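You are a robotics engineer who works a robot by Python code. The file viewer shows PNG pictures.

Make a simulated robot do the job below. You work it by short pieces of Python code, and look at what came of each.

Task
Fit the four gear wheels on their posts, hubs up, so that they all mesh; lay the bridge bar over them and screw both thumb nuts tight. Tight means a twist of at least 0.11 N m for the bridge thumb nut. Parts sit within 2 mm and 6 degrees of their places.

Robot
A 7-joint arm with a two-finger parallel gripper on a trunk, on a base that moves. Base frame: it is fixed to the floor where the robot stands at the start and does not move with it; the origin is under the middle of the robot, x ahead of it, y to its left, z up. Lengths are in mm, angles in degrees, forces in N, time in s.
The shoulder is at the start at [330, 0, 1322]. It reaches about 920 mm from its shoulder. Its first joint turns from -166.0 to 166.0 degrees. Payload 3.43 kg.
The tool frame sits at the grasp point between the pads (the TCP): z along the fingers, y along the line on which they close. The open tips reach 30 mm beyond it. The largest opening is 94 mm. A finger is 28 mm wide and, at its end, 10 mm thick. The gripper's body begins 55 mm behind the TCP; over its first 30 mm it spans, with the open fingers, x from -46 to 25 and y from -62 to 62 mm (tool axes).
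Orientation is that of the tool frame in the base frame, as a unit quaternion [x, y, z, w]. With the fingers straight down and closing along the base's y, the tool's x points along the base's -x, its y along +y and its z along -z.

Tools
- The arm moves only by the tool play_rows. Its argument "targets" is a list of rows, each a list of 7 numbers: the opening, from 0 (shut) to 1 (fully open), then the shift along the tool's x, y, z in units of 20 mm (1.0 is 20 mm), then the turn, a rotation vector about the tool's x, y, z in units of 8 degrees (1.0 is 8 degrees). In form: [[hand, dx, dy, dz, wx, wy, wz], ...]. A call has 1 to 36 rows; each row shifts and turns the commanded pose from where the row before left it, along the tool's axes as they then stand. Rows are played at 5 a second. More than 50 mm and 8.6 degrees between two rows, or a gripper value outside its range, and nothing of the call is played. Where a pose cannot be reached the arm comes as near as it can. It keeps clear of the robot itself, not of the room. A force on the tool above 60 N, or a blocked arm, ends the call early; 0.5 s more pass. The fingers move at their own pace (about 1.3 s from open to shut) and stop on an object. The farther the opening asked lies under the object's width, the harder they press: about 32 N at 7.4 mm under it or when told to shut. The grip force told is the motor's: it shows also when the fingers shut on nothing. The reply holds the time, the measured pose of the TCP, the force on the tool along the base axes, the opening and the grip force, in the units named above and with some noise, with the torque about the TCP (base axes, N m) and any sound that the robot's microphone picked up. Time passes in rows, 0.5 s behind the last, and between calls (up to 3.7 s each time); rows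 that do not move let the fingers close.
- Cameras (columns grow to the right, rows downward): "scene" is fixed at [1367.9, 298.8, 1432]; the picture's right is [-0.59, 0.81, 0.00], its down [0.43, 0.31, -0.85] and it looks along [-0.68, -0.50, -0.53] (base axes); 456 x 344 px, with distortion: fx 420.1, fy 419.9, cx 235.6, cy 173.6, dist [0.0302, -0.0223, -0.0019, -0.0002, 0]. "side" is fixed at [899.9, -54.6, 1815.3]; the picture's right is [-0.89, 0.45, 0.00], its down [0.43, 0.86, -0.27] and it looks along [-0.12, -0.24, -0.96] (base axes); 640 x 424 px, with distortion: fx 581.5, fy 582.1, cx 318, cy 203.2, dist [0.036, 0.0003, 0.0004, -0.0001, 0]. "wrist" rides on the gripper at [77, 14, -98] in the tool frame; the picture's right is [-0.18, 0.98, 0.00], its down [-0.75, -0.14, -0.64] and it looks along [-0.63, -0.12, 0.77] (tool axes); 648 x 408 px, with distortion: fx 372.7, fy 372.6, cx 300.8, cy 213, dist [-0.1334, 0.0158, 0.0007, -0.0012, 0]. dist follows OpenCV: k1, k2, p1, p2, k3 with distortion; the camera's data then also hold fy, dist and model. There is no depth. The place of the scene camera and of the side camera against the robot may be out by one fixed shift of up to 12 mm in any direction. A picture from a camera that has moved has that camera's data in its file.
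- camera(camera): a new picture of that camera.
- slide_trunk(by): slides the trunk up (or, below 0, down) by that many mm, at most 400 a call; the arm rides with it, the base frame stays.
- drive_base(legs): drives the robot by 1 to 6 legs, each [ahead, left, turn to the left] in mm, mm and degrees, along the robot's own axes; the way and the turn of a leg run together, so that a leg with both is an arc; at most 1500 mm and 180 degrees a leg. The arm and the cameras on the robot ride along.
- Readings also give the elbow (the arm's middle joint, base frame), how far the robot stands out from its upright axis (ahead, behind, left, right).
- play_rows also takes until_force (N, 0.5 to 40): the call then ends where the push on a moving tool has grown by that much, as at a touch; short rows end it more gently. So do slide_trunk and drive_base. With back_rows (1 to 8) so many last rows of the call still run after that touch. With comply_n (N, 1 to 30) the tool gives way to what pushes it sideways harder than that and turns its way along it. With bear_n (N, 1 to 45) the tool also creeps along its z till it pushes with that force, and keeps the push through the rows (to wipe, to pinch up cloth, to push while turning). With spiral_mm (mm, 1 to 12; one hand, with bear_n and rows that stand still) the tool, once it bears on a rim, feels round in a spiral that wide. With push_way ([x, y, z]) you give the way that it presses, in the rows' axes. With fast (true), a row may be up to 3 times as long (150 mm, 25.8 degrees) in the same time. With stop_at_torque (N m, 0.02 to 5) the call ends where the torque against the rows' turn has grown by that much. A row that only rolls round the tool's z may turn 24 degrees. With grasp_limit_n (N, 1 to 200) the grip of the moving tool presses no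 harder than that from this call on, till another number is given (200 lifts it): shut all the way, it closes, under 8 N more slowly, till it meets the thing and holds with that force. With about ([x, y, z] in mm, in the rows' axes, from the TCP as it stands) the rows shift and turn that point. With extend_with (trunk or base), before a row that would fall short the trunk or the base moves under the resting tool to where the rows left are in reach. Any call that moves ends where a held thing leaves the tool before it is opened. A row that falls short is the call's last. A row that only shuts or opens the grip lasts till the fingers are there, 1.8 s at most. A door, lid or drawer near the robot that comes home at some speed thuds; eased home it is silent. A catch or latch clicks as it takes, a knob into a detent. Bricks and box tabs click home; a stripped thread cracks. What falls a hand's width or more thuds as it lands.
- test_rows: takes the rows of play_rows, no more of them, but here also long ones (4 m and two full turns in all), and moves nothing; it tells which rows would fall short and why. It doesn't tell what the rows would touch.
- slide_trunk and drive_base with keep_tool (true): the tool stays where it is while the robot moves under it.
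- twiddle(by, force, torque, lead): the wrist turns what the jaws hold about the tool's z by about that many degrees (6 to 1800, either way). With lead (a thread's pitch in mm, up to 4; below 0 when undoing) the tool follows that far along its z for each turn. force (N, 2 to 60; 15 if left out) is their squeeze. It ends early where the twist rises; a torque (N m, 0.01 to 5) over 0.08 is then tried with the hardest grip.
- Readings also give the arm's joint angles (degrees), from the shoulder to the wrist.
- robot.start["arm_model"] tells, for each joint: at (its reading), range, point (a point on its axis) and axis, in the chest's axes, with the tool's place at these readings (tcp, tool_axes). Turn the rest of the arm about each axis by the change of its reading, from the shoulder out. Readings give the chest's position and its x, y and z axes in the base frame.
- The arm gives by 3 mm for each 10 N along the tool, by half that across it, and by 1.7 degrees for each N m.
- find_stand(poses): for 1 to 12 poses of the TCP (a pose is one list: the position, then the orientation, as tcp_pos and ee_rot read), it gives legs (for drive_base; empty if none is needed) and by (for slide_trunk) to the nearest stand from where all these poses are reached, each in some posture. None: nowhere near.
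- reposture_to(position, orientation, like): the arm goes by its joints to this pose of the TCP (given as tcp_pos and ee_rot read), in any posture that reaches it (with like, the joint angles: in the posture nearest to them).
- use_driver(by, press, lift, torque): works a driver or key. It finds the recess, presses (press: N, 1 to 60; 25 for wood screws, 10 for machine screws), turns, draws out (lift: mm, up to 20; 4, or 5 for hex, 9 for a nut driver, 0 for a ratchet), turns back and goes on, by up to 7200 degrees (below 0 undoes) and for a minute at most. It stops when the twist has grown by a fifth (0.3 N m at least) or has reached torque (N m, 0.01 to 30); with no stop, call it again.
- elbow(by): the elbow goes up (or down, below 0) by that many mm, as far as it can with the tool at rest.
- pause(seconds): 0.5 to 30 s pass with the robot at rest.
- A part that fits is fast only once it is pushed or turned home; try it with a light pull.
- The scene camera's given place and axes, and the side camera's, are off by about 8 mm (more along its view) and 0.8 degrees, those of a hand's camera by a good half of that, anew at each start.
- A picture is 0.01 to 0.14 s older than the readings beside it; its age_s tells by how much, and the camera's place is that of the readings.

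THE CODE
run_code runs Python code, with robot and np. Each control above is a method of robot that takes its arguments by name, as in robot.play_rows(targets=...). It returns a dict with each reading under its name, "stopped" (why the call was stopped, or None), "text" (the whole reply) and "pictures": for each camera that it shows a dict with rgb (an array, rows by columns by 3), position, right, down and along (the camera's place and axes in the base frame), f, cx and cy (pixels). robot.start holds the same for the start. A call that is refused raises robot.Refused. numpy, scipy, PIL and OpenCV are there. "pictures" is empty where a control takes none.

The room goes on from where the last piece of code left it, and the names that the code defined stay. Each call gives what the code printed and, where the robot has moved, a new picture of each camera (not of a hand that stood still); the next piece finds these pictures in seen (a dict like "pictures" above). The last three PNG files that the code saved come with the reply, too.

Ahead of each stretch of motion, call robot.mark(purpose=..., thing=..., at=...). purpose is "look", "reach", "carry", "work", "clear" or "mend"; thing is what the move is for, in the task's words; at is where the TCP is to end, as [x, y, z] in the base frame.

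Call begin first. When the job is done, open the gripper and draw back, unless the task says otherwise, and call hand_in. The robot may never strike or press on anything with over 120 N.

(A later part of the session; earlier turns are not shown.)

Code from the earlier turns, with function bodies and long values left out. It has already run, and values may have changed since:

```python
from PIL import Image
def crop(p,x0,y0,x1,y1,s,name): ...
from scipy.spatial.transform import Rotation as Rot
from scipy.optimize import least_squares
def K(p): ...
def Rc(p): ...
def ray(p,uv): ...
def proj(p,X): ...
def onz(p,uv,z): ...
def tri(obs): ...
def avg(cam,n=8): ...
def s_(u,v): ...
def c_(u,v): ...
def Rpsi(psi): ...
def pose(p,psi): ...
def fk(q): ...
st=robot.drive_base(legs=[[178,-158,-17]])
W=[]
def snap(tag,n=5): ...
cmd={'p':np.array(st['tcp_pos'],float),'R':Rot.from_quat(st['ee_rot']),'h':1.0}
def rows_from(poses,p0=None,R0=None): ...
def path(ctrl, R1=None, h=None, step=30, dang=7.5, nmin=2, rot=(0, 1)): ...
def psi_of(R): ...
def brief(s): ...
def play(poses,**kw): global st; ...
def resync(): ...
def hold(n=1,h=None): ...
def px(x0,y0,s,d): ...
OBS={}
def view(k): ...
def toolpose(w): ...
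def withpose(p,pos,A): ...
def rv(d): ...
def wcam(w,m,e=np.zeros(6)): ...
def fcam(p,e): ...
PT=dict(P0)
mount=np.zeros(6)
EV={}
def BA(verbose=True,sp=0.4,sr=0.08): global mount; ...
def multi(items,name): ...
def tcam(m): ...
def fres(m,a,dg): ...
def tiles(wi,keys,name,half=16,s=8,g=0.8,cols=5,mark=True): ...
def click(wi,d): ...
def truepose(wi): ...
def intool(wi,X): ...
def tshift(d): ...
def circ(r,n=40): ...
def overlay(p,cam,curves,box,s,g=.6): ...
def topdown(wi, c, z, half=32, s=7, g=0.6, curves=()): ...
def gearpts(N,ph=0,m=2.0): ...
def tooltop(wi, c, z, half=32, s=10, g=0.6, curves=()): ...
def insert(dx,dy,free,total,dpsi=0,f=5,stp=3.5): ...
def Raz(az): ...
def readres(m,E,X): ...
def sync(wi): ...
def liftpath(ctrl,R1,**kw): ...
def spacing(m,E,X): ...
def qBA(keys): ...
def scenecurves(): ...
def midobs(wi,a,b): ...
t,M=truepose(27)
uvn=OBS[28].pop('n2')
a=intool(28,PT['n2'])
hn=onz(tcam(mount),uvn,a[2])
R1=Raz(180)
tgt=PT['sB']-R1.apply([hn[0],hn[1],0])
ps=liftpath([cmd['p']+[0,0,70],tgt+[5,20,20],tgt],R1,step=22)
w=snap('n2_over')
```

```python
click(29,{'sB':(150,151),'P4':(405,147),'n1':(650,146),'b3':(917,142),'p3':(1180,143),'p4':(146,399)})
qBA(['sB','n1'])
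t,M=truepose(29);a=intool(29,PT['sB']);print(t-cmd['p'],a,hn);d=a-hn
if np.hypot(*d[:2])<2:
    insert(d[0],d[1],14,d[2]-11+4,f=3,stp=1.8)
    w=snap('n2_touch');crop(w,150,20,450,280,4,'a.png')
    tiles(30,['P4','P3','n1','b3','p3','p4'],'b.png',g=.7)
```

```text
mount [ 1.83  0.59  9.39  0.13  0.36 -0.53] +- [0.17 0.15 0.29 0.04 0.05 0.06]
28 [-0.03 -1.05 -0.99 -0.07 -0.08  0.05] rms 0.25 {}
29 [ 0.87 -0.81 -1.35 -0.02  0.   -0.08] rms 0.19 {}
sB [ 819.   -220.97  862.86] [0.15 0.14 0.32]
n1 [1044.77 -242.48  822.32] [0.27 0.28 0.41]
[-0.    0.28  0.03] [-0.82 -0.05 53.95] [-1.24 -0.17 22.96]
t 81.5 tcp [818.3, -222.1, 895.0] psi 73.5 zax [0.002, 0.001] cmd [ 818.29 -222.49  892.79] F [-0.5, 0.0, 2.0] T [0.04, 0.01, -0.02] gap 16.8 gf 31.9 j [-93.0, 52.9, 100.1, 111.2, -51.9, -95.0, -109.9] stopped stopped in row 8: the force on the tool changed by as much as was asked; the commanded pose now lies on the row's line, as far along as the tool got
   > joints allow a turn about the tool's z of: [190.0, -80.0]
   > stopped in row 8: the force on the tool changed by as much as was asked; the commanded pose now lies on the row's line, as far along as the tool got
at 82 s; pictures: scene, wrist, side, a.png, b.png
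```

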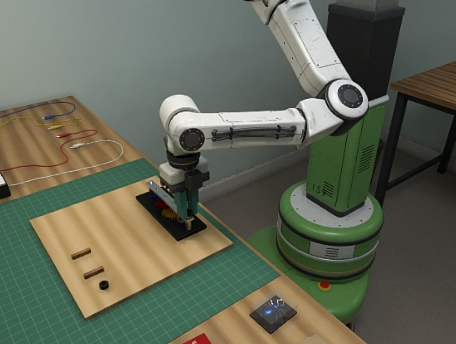

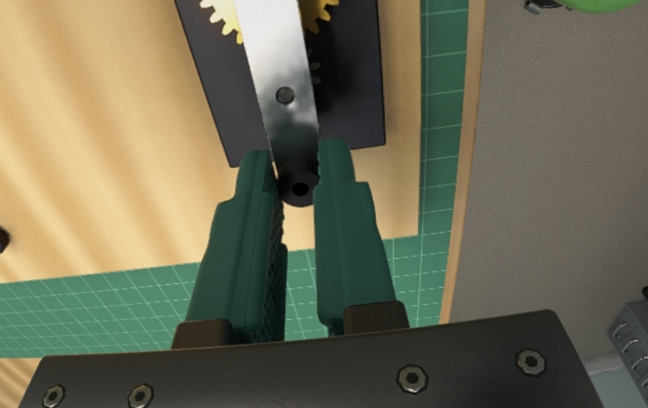

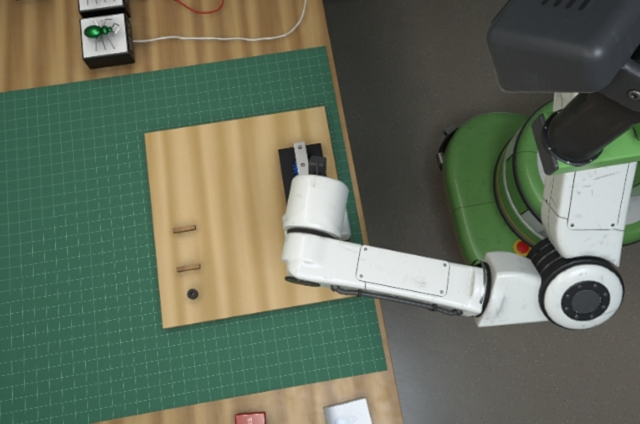

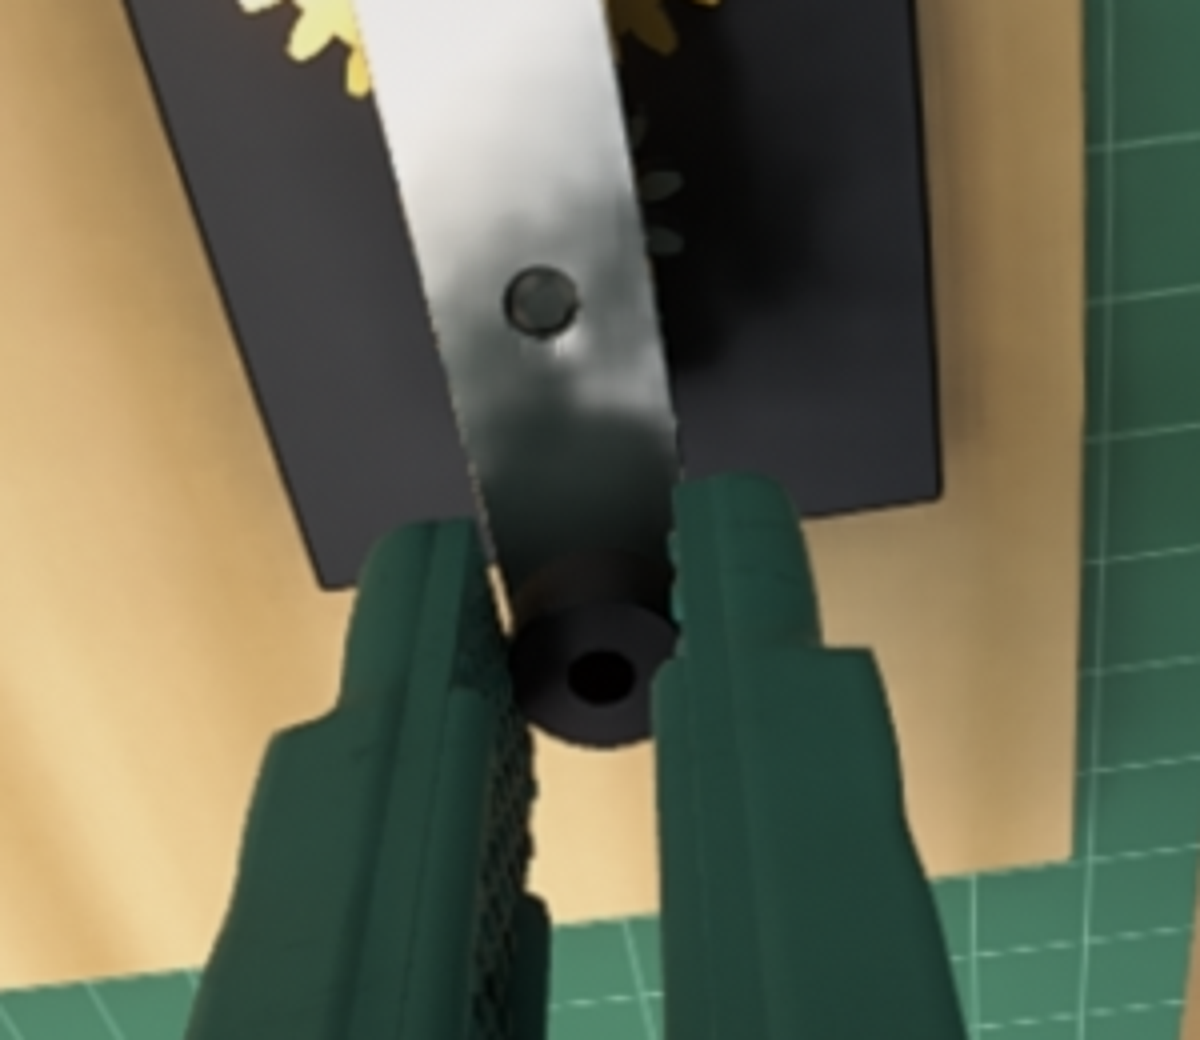

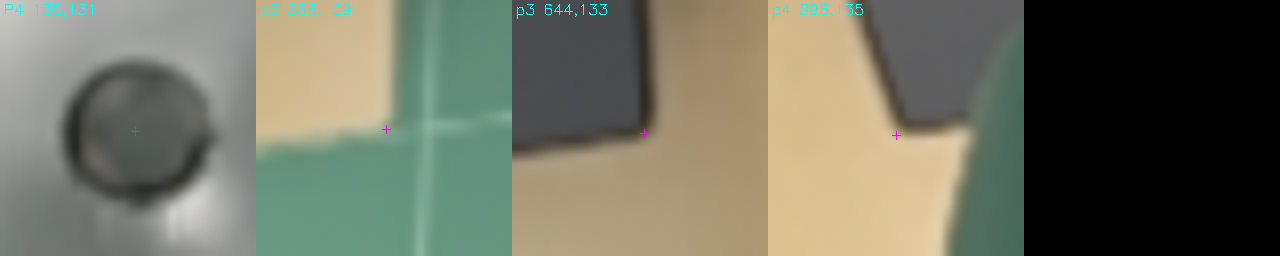

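```python
click(30,{'P4':(141,134),'b3':(391,127),'p3':(653,133),'p4':(901,135)})
qBA(['sB'])
t,M=truepose(30);a=intool(30,PT['sB']);print(t,a,hn,a-hn-[0,0,11]);cmd['p']=t.copy()
rows=[[0,0,0,0,0,0,2.0]]*11
print(robot.test_rows(targets=rows)['text'])
```

```text
mount [ 1.83  0.6   9.39  0.14  0.36 -0.53] +- [0.16 0.14 0.29 0.04 0.05 0.06]
29 [ 0.84 -0.8  -1.34 -0.03  0.01 -0.08] rms 0.18 {}
30 [ 0.2  -0.23  0.    0.05 -0.05 -0.04] rms 0.17 {}
sB [ 818.97 -220.97  862.87] [0.14 0.14 0.31]
[ 818.52 -221.92  894.6 ] [-1.   -0.14 31.73] [-1.24 -0.17 22.96] [ 0.25  0.03 -2.22]
every row is in reach
at 82 s; pictures: scene, wrist, side
```

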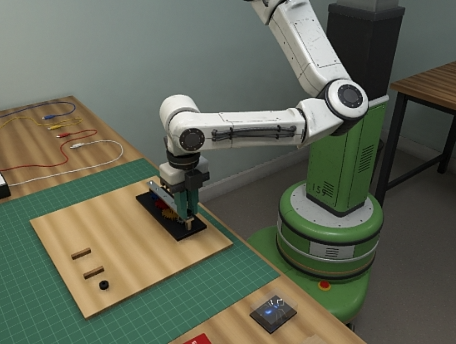

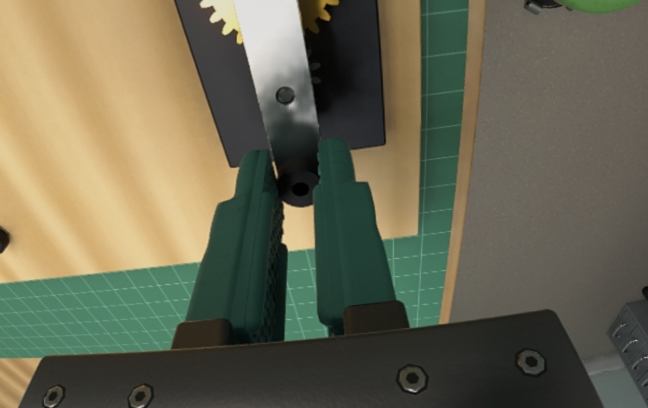

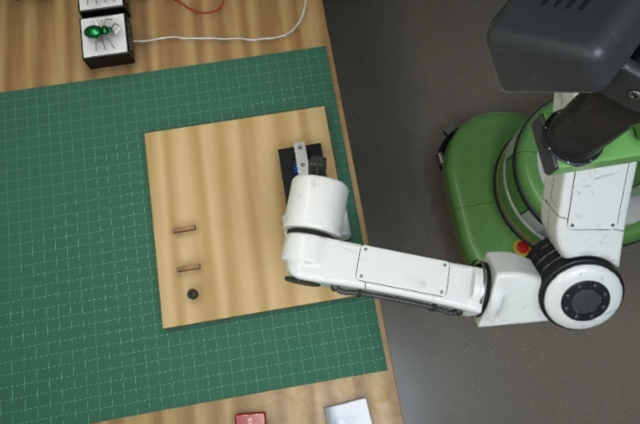

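```python
robot.mark(purpose='work',thing='first thumb nut',at=[819,-221,889.5])
ab=[-1.1,-0.15,0]
try:
    st=robot.play_rows(targets=[[0,0,0,0,0,0,15/8]]*12,about=ab,bear_n=3,stop_at_torque=0.12)
except robot.Refused as e:
    print('refused',e)
    st=robot.play_rows(targets=[[0,0,0,0,0,0,180/22/8]]*22,about=ab,bear_n=3,stop_at_torque=0.12)
brief(st)
w=snap('n2_turn');crop(w,0,0,648,408,2,'a.png')
```

```text
t 84.4 tcp [819.0, -219.9, 894.4] psi -106.7 zax [0.002, 0.001] cmd [ 818.52 -221.92  894.6 ] F [1.1, 2.1, 1.4] T [0.02, -0.01, -0.01] gap 16.8 gf 32.4 j [-79.4, 80.5, 119.3, 109.1, -69.8, -66.3, 53.8] stopped None
   > joints allow a turn about the tool's z of: [20.0, -270.0]
at 84 s; pictures: scene, wrist, side, a.png
```

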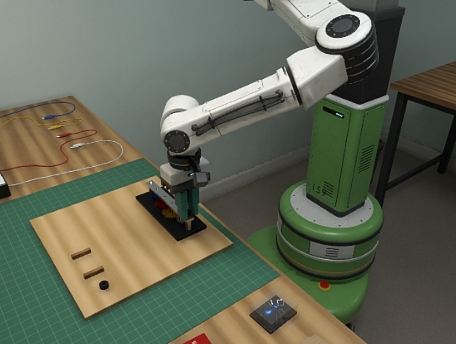

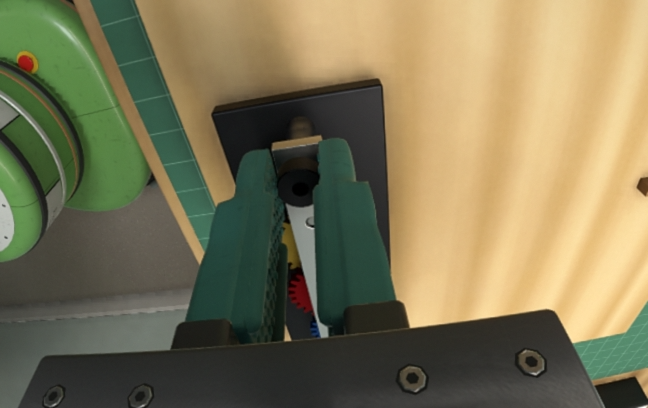

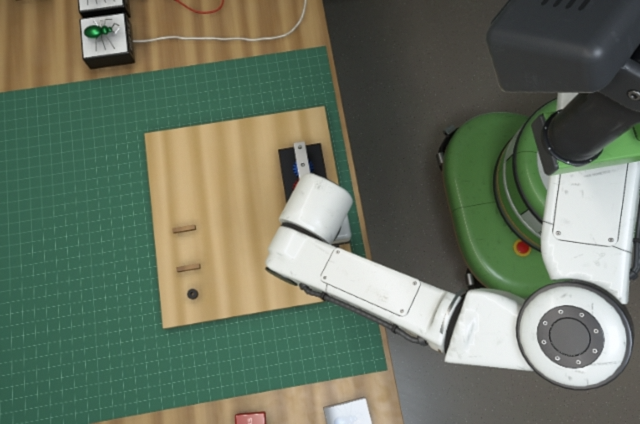

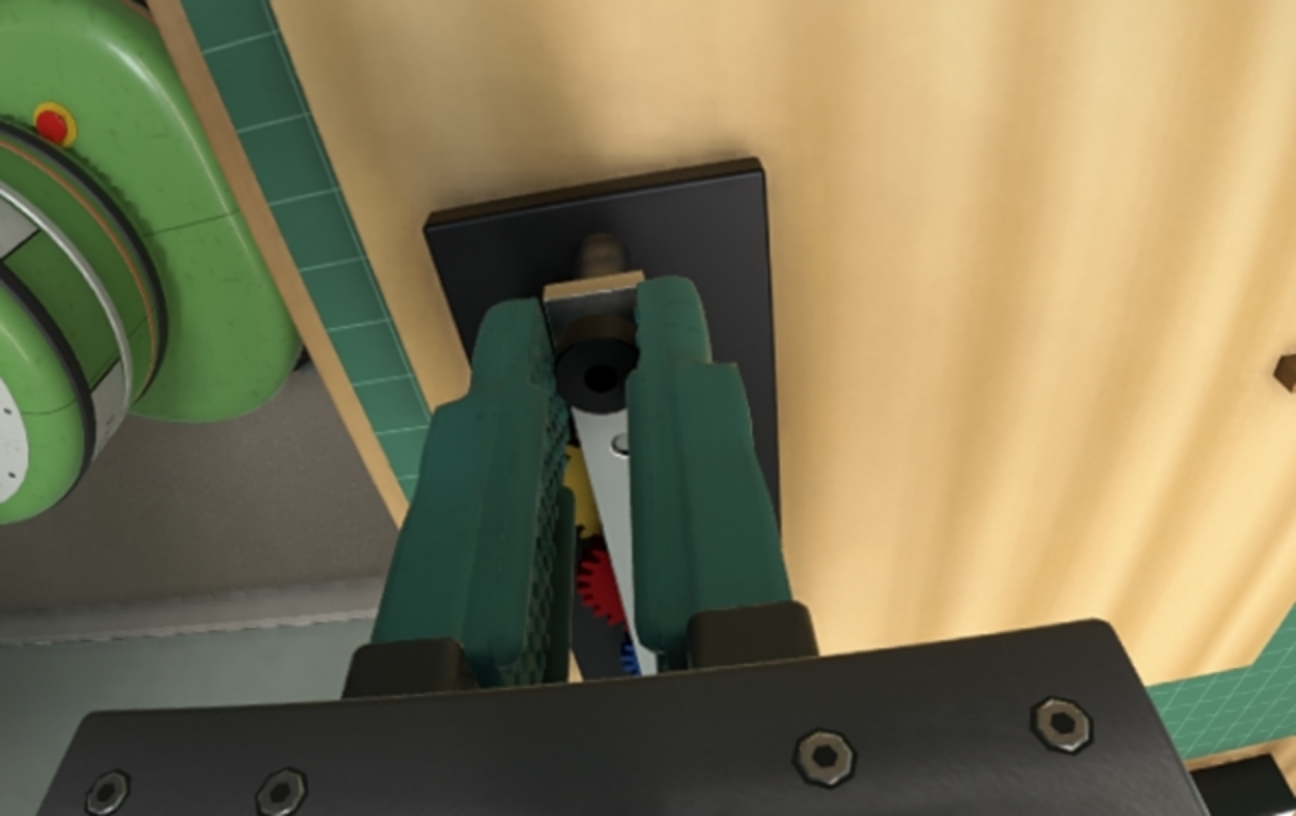

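```python
h=0.265
st=robot.play_rows(targets=[[h,0,0,0,0,0,0],[h,-0.85/20,-0.1/20,0,0,0,-1]]+[[h,0,0,0,0,0,-21.5/8]]*8)
brief(st)
w=snap('n2_back');crop(w,150,20,450,280,4,'a.png')
tiles(32,['P4','b3','p3','p4'],'b.png',g=.7)
```

```text
t 87.1 tcp [819.8, -219.8, 893.6] psi 73.9 zax [0.002, -0.003] cmd [ 818.52 -221.92  894.6 ] F [0.0, 0.8, 0.3] T [-0.01, -0.01, 0.02] gap 24.9 gf 0.1 j [-95.1, 49.0, 98.0, 111.3, -49.1, -97.8, -106.5] stopped None
   > joints allow a turn about the tool's z of: [200.0, -90.0]
at 87 s; pictures: scene, wrist, side, a.png, b.png
```

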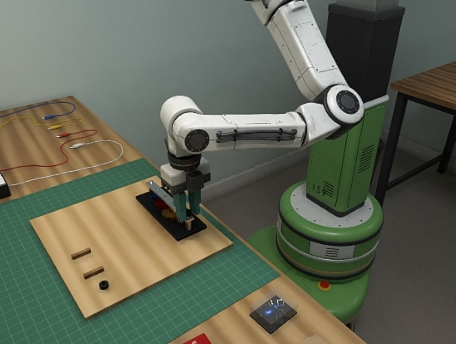

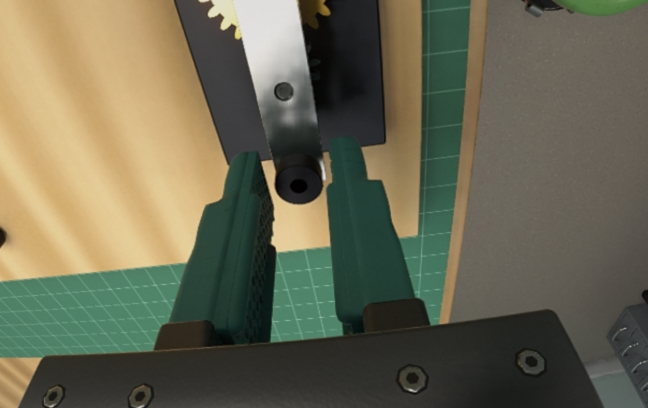

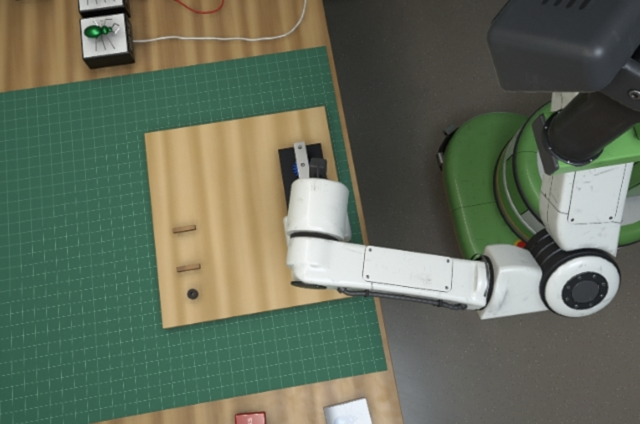

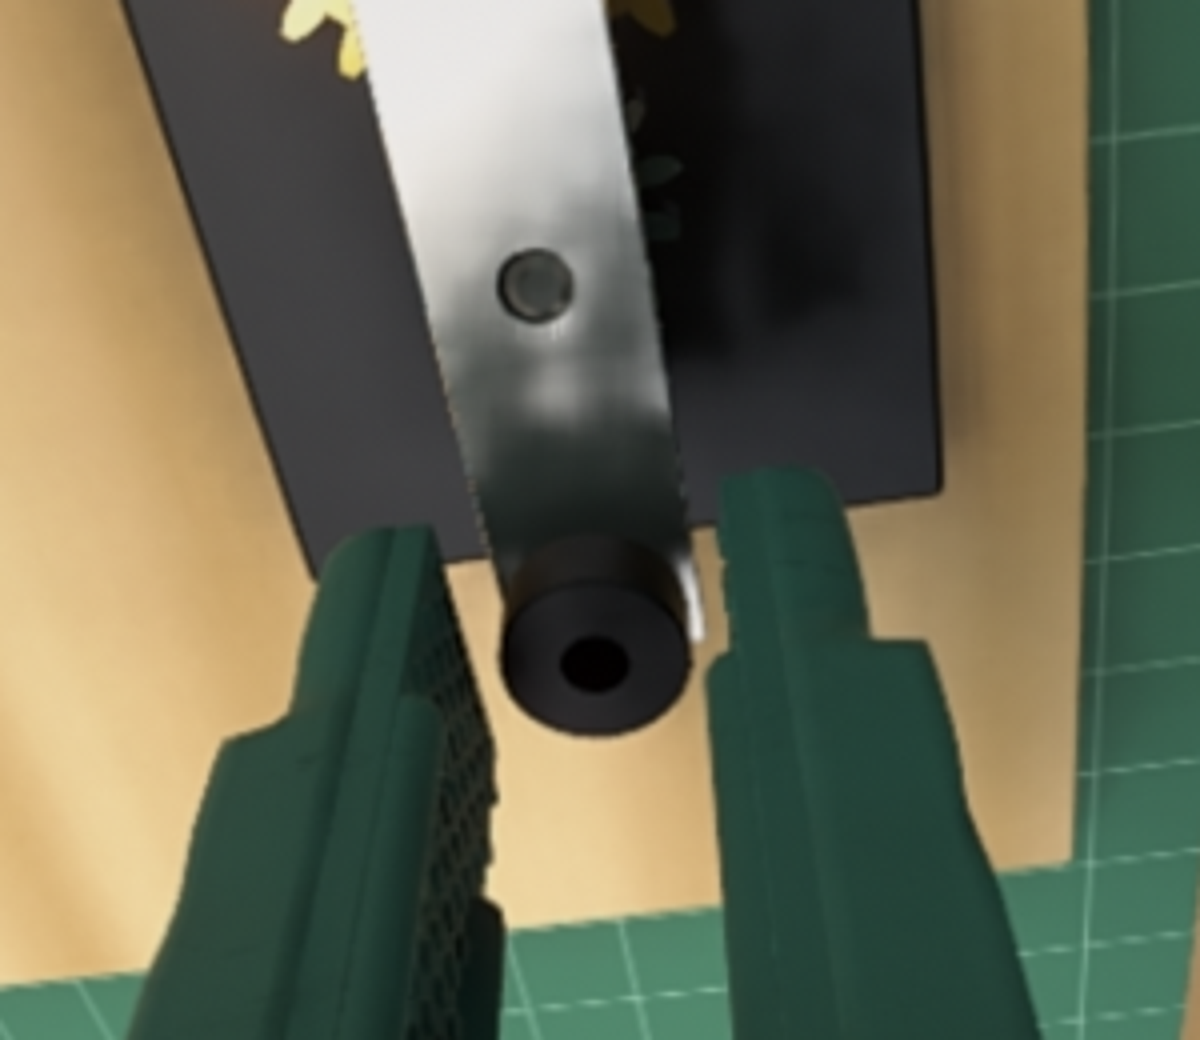

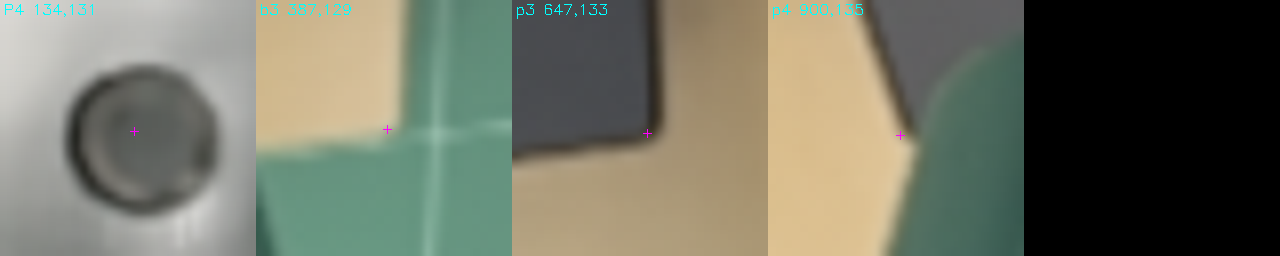

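```python
click(32,{'P4':(148,142),'b3':(400,134),'p3':(661,141)})
qBA(['sB'])
def nutz(wi,uv,stud):
    c=wcam(W[wi],mount,EV[wi]);s=least_squares(lambda z:proj(c,np.r_[PT[stud][:2],z])-uv,[870.]);return s.x,s.fun
a=intool(32,PT['sB']);print(a,nutz(32,px(150,20,4,{'a':(595,664)})['a'],'sB'),nutz(30,px(150,20,4,{'a':(601,677)})['a'],'sB'))
if np.hypot(*a[:2])>0.6:
    st=robot.play_rows(targets=[[0.265,a[0]*.8/20,a[1]*.8/20,0,0,0,0]]);brief(st)
st=robot.twiddle(by=1800,force=15,torque=0.16,lead=1.0);brief(st)
w=snap('n2_tw');crop(w,0,0,648,408,2,'a.png')
tiles(33,['P4','P3','b3','b4','p3','p4','n1','p1','p2','b1'],'b.png',g=.7)
```

```text
mount [ 1.84  0.62  9.37  0.14  0.36 -0.53] +- [0.16 0.14 0.29 0.04 0.05 0.06]
30 [ 0.21 -0.19  0.04  0.05 -0.04 -0.02] rms 0.15 {}
32 [ 0.49 -0.58 -0.33 -0.02 -0.04 -0.08] rms 0.12 {}
sB [ 818.98 -220.95  862.91] [0.14 0.13 0.31]
[ 1.03 -0.31 30.4 ] (array([871.46]), array([-0.16, -0.  ])) (array([872.07]), array([-0.09, -0.  ]))
t 87.7 tcp [819.2, -221.2, 891.9] psi 73.5 zax [0.001, -0.004] cmd [ 818.52 -221.92  894.6 ] F [-0.9, -0.4, -0.1] T [0.01, -0.03, -0.02] gap 24.9 gf 0.0 j [-94.9, 49.0, 98.0, 111.4, -49.1, -97.9, -106.5] stopped None
   > joints allow a turn about the tool's z of: [200.0, -90.0]
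t 152.3 tcp [818.6, -221.1, 888.8] psi -108.0 zax [0.001, -0.012] cmd [ 818.52 -221.92  894.6 ] F [-0.6, -0.3, 0.1] T [0.01, -0.02, -0.05] gap 28.1 gf 0.1 j [-89.1, 62.5, 107.0, 109.3, -58.9, -84.4, 65.7] stopped None
   > mean force: [-0.33, 0.38, -1.44]
   > fingers rolled: 1620.0
   > strokes: 10
at 152 s; pictures: scene, wrist, side, a.png, b.png
```

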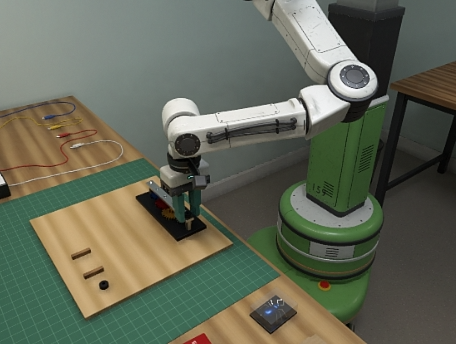

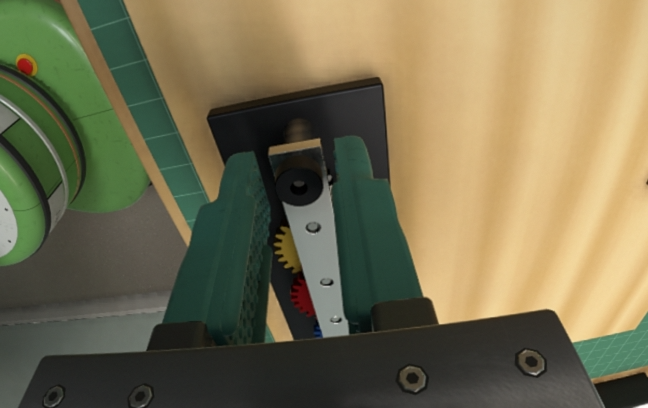

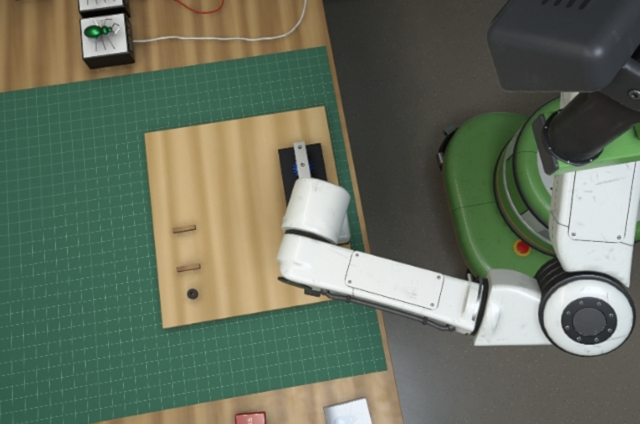

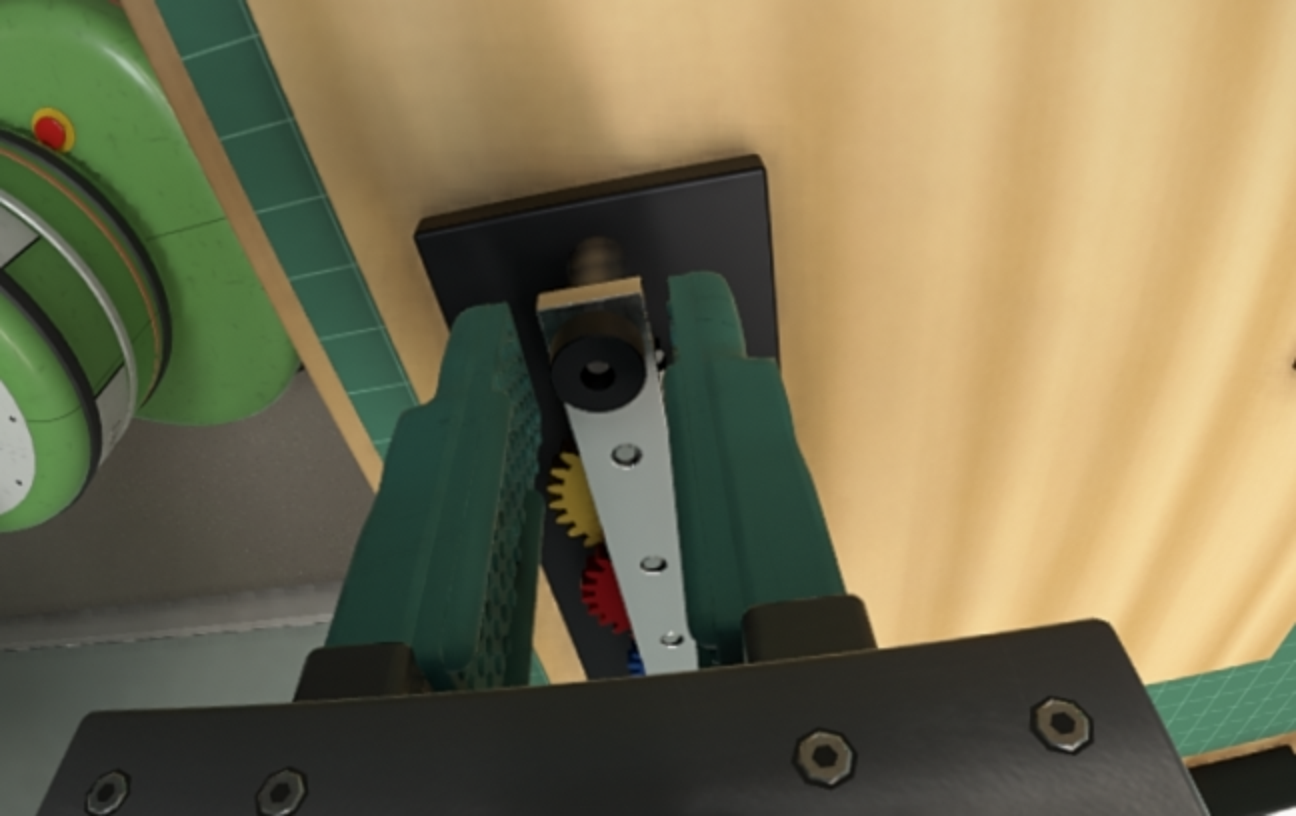

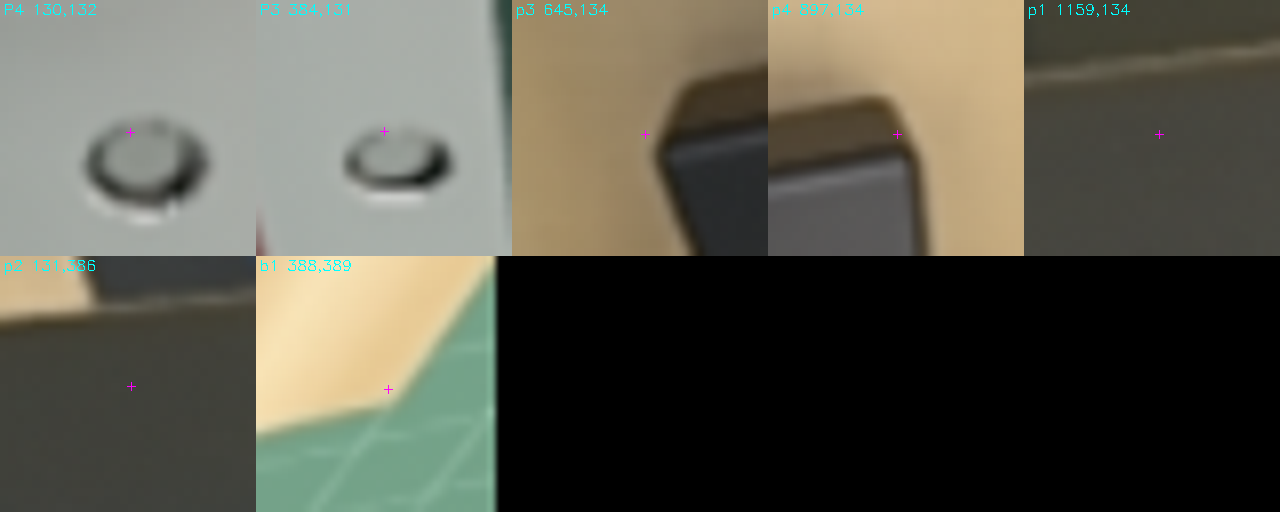

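```python
click(33,{'P4':(143,160),'P3':(394,158),'p3':(658,149),'p4':(912,148),'b1':(394,403)})
qBA(['sB'])
print(intool(33,PT['sB']),nutz(33,px(0,0,2,{'a':(598,374)})['a'],'sB'),PT['P4'],truepose(33)[1][:,2])
```

```text
mount [ 1.82  0.61  9.38  0.15  0.37 -0.54] +- [0.16 0.14 0.29 0.04 0.05 0.06]
32 [ 0.5  -0.57 -0.34 -0.02 -0.04 -0.08] rms 0.12 {}
33 [-0.44  0.64 -1.31  0.05 -0.02  0.05] rms 0.35 {}
sB [ 818.97 -220.97  862.99] [0.14 0.13 0.31]
[ 0.41 -0.39 25.3 ] (array([866.2]), array([-0.25, -0.  ])) [ 810.56 -249.53  855.29] [ 0.   -0.01 -1.  ]
at 152 s; pictures: none, as the robot has not moved
```

```python
st=robot.twiddle(by=720,force=15,torque=0.16,lead=1.0);brief(st)
w=snap('n2_tw2');crop(w,0,0,648,408,2,'a.png')
tiles(34,['P4','P3','b3','b4','p3','p4','n1','p1','p2','b1'],'b.png',g=.7)
```

```text
t 175.3 tcp [819.7, -221.5, 887.2] psi -53.0 zax [-0.004, -0.003] cmd [ 818.52 -221.92  894.6 ] F [0.8, 0.5, 0.6] T [-0.01, -0.02, 0.0] gap 27.9 gf 0.1 j [-93.7, 51.4, 100.0, 110.0, -50.8, -95.0, 18.3] stopped the twist at the wrist rose to the torque asked for
   > mean force: [-0.32, -0.01, 0.56]
   > fingers rolled: 121.0
   > strokes: 5
   > stopped: the twist at the wrist rose to the torque asked for
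at 175 s; pictures: scene, wrist, side, a.png, b.png
```

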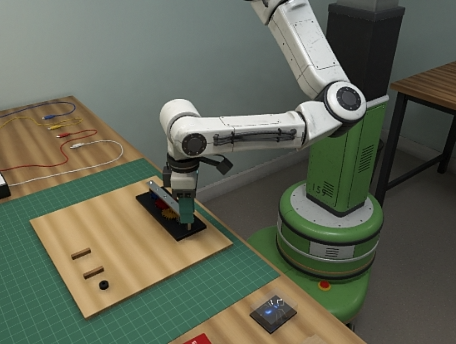

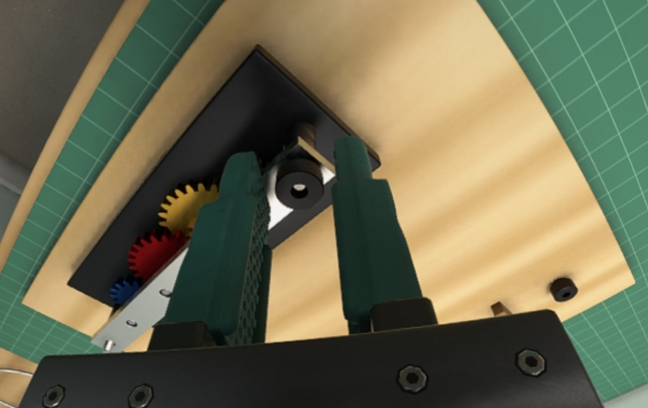

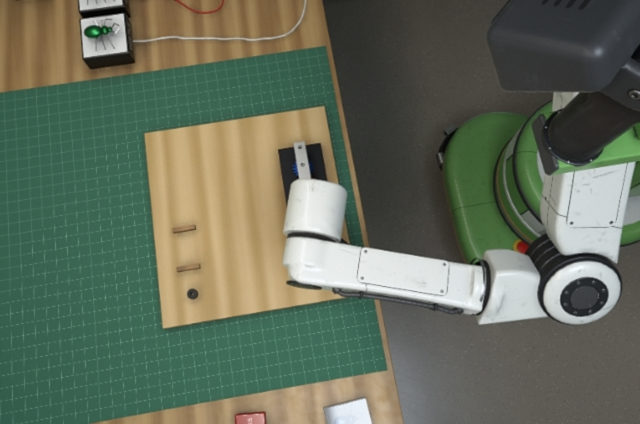

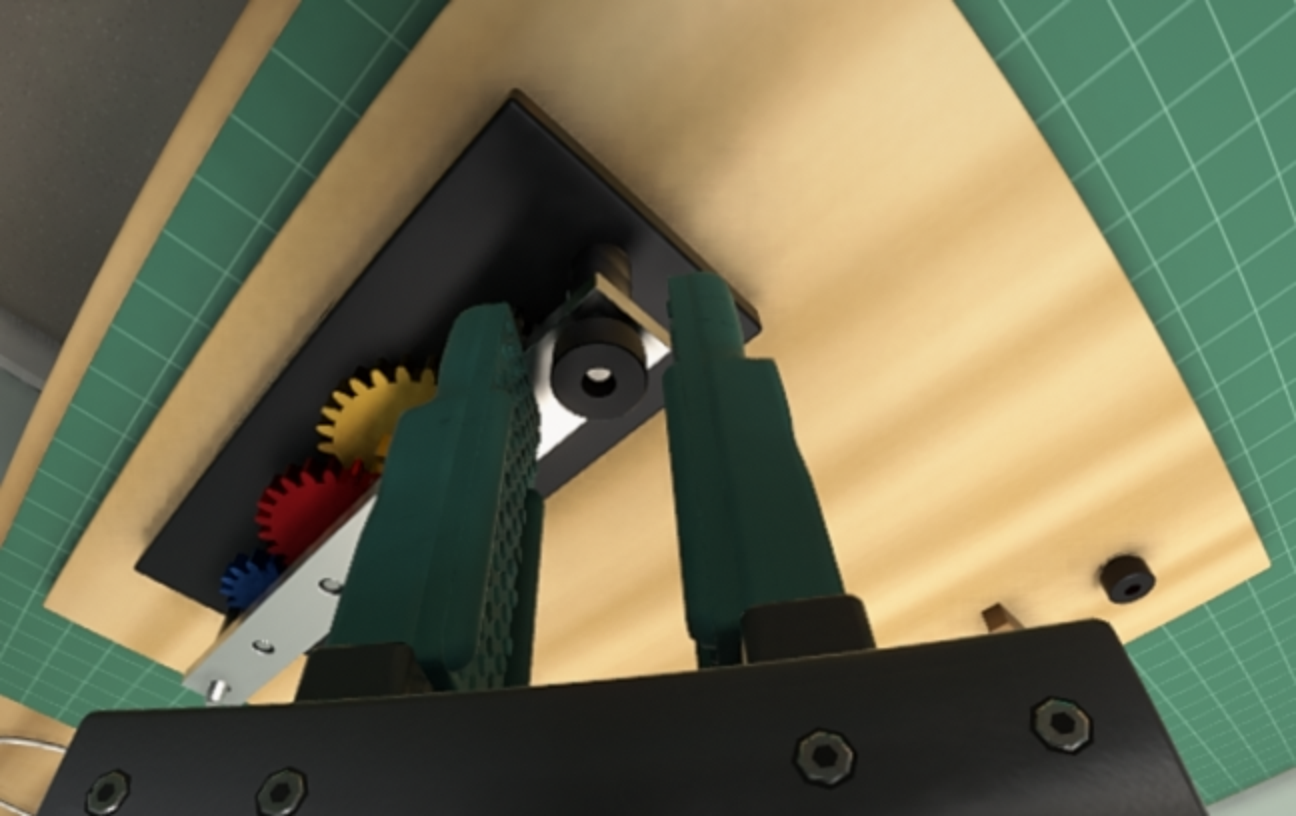

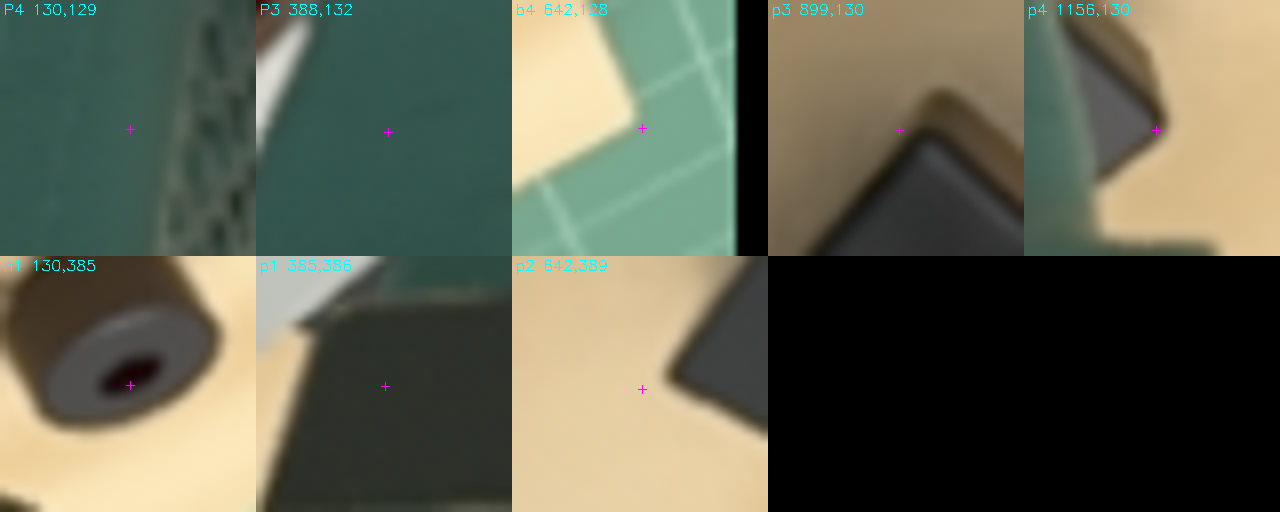

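```python
click(34,{'b4':(638,122),'p3':(927,124),'p4':(1167,130),'n1':(130,376),'p2':(664,377)})
OBS[34].update(px(0,0,2,{'b2':(44,605),'P1':(263,646)}))
qBA(['sB','shB','P4','h3','n2','b3','n1'])
print(intool(34,PT['sB']),nutz(34,px(0,0,2,{'a':(599,382)})['a'],'sB'))
t,M=truepose(34);cmd['p']=t.copy();cmd['R']=Rpsi(psi_of(Rot.from_matrix(M)));cmd['h']=0.3
tgt=PT['n1']+[0,0,42]
ps=path([cmd['p']+[0,0,55],cmd['p']+[40,-5,40],tgt+[0,0,60],tgt],Raz(180),h=0.34,dang=8.4,rot=(0.06,0.97))
print(len(ps),robot.test_rows(targets=rows_from(ps))['text']);print(np.array([p[0] for p in ps])[:5])
```

```text
mount [ 1.78  0.57  9.33  0.13  0.39 -0.53] +- [0.15 0.14 0.29 0.04 0.05 0.06]
33 [-0.4   0.65 -1.27  0.05 -0.02  0.05] rms 0.36 {}
34 [-1.07 -0.12  1.17 -0.07  0.02  0.02] rms 0.40 {'P1': [0.2, -0.9]}
sB [ 818.99 -220.97  862.99] [0.13 0.13 0.31]
shB [ 818.99 -220.98  849.76] [0.14 0.13 0.32]
P4 [ 810.58 -249.53  855.32] [0.12 0.12 0.31]
h3 [ 884.83 -270.62  817.6 ] [0.14 0.14 0.32]
n2 [ 828.23 -151.35  822.65] [0.2  0.19 0.36]
b3 [ 787.79 -116.05  811.15] [0.22 0.3  0.38]
n1 [1044.75 -242.54  822.25] [0.26 0.27 0.39]
[ 0.07 -0.41 23.91] (array([866.86]), array([-0.73, -0.02]))
19 every row is in reach
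[[ 819.7  -220.74  893.1 ]
 [ 822.33 -221.04  905.19]
 [ 832.21 -222.12  916.78]
 [ 846.59 -223.62  922.27]
 [ 861.88 -225.17  924.41]]
at 175 s; pictures: scene, wrist, side
```

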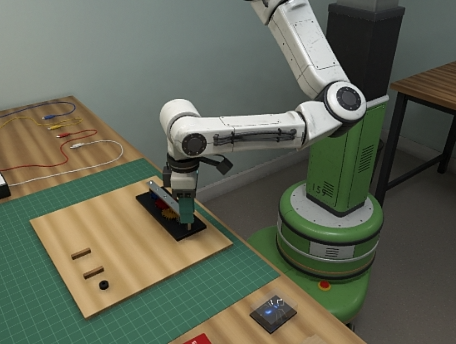

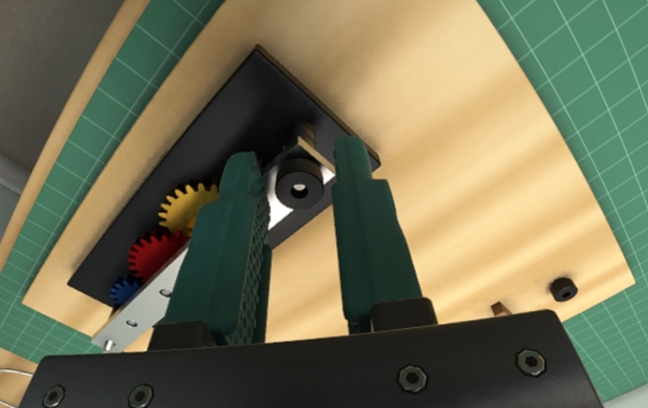

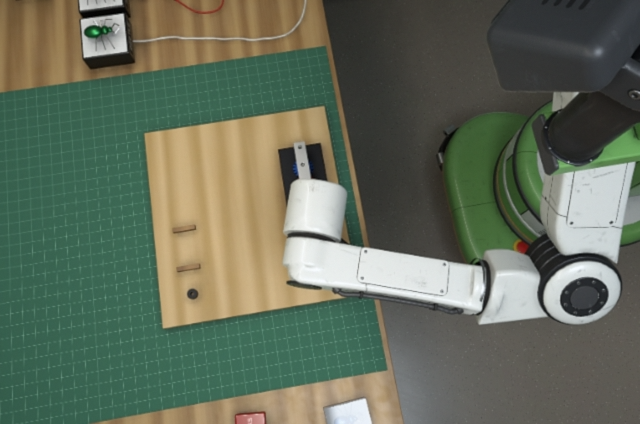

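```python
robot.mark(purpose='reach',thing='second thumb nut',at=list(PT['n1']+[0,0,23]))
play(ps)
w=snap('n1_near');crop(w,0,0,648,408,2,'a.png')
tiles(35,['n1','b4','b3'],'b.png',g=.5)
```

```text
t 179.5 tcp [1044.9, -243.3, 865.0] psi 73.3 zax [-0.004, -0.005] cmd [1044.75 -242.54  864.25] F [0.1, 0.2, 0.3] T [-0.01, -0.01, -0.01] gap 31.9 gf 0.0 j [-50.1, 48.4, 55.3, 58.5, -38.4, -91.1, -84.3] stopped None
   > joints allow a turn about the tool's z of: [260.0, -100.0]
at 180 s; pictures: scene, wrist, side, a.png, b.png
```

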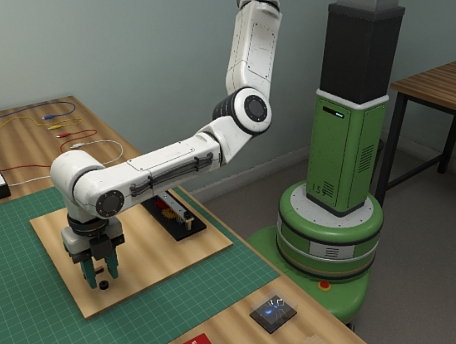

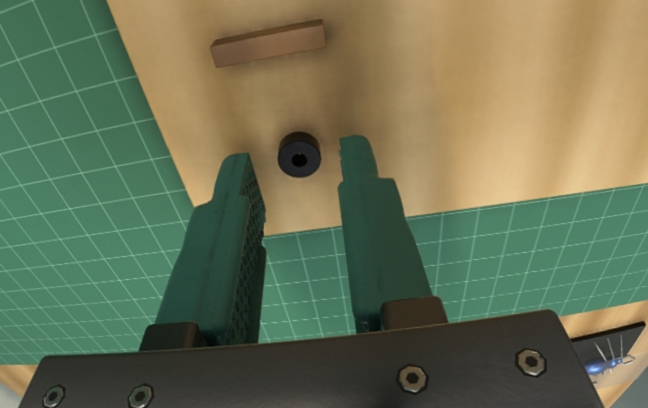

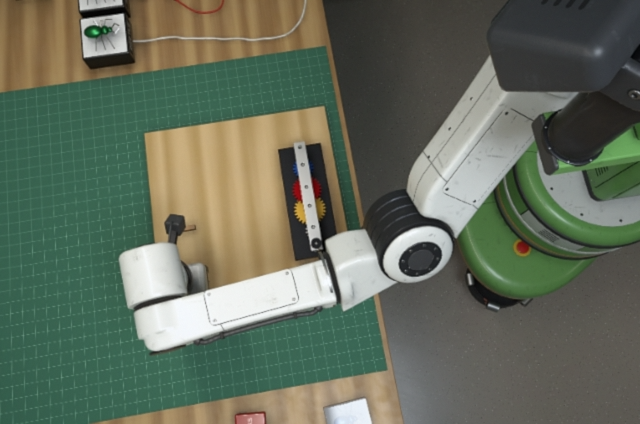

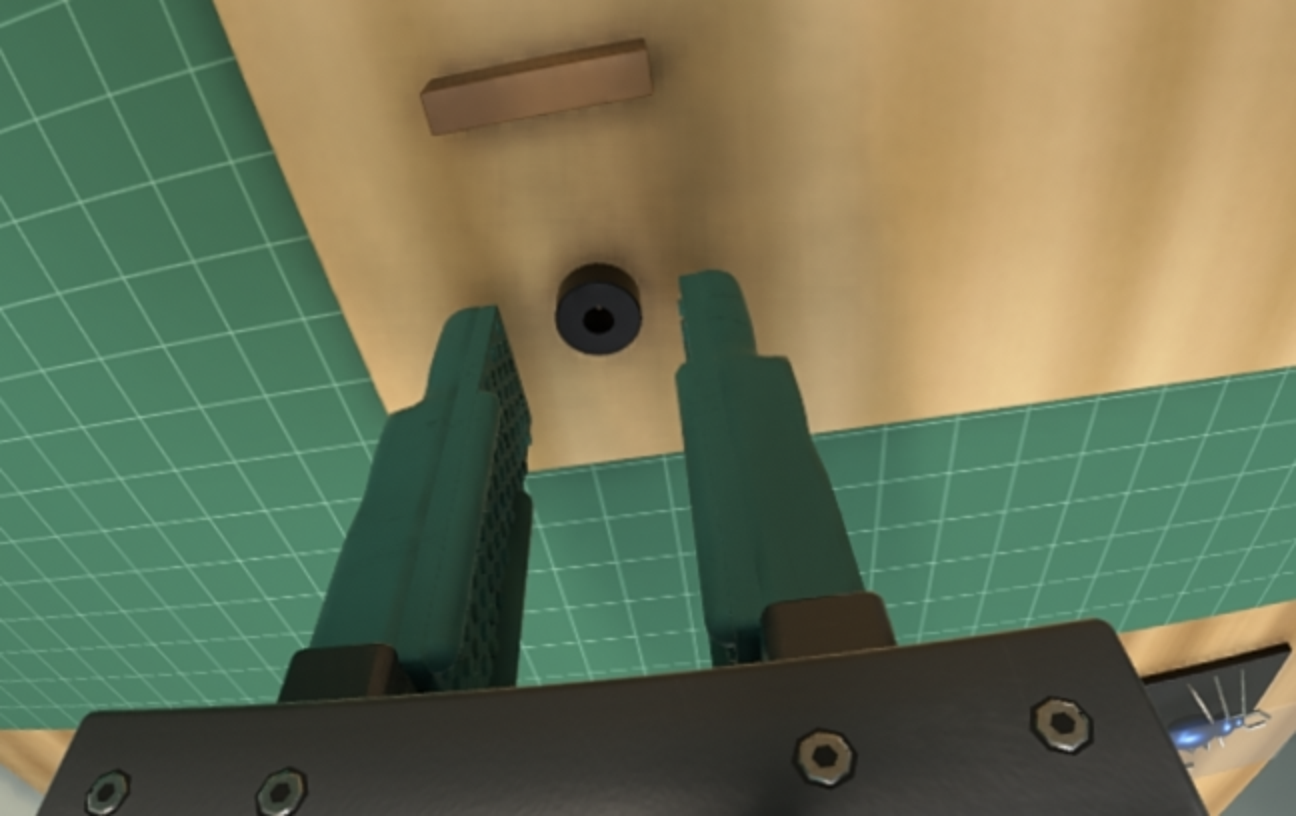

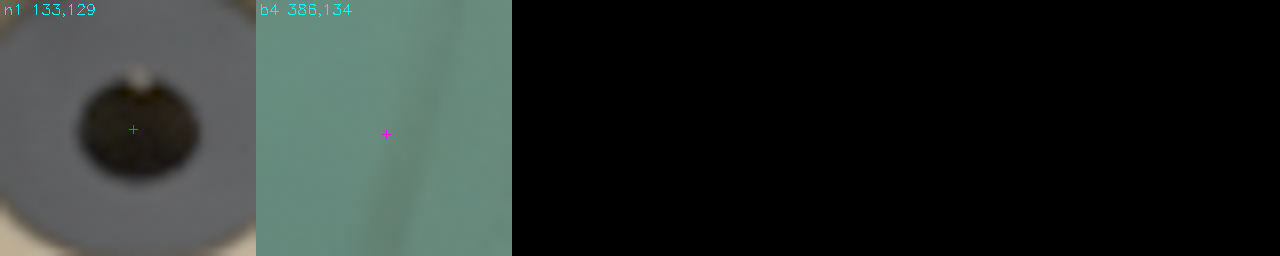

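```python
click(35,{'n1':(139,130)})
qBA(['n1'])
t,M=truepose(35);a=intool(35,PT['n1']);print(t-cmd['p'],a);cmd['p']=t.copy()
play(path([tshift([a[0]*.7,a[1]*.7,a[2]-23.3])],h=0.30,step=6),until_force=4)
if st['stopped'] is None:
    play(hold(1,h=0.0))
w=snap('n1_grip');crop(w,150,20,450,280,4,'a.png')
tiles(36,['n1'],'b.png',g=.5)
```

```text
mount [ 1.77  0.57  9.33  0.13  0.39 -0.53] +- [0.15 0.13 0.28 0.04 0.05 0.06]
34 [-1.07 -0.12  1.17 -0.07  0.02  0.02] rms 0.40 {'P1': [0.2, -0.9]}
35 [ 0.34 -0.13 -0.23  0.    0.    0.  ] rms 0.02 {}
n1 [1044.79 -242.56  822.22] [0.23 0.23 0.37]
[-0.59 -0.45  1.08] [-0.97 -0.62 43.1 ]
t 180.9 tcp [1046.3, -242.8, 844.0] psi 73.3 zax [-0.004, -0.008] cmd [1044.77 -242.46  845.53] F [0.5, 0.9, -0.5] T [-0.02, -0.01, 0.02] gap 27.9 gf 0.1 j [-48.8, 47.7, 54.7, 54.9, -37.6, -88.1, -83.0] stopped None
   > joints allow a turn about the tool's z of: [260.0, -100.0]
t 181.7 tcp [1046.4, -242.6, 843.6] psi 73.3 zax [-0.004, -0.008] cmd [1044.77 -242.46  845.53] F [1.0, 0.5, 0.1] T [0.04, -0.02, 0.0] gap 16.8 gf 31.4 j [-48.8, 47.7, 54.7, 54.8, -37.6, -88.0, -82.9] stopped None
   > mean force: [0.15, 0.23, 0.05]
   > joints allow a turn about the tool's z of: [260.0, -100.0]
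at 182 s; pictures: scene, wrist, side, a.png, b.png
```

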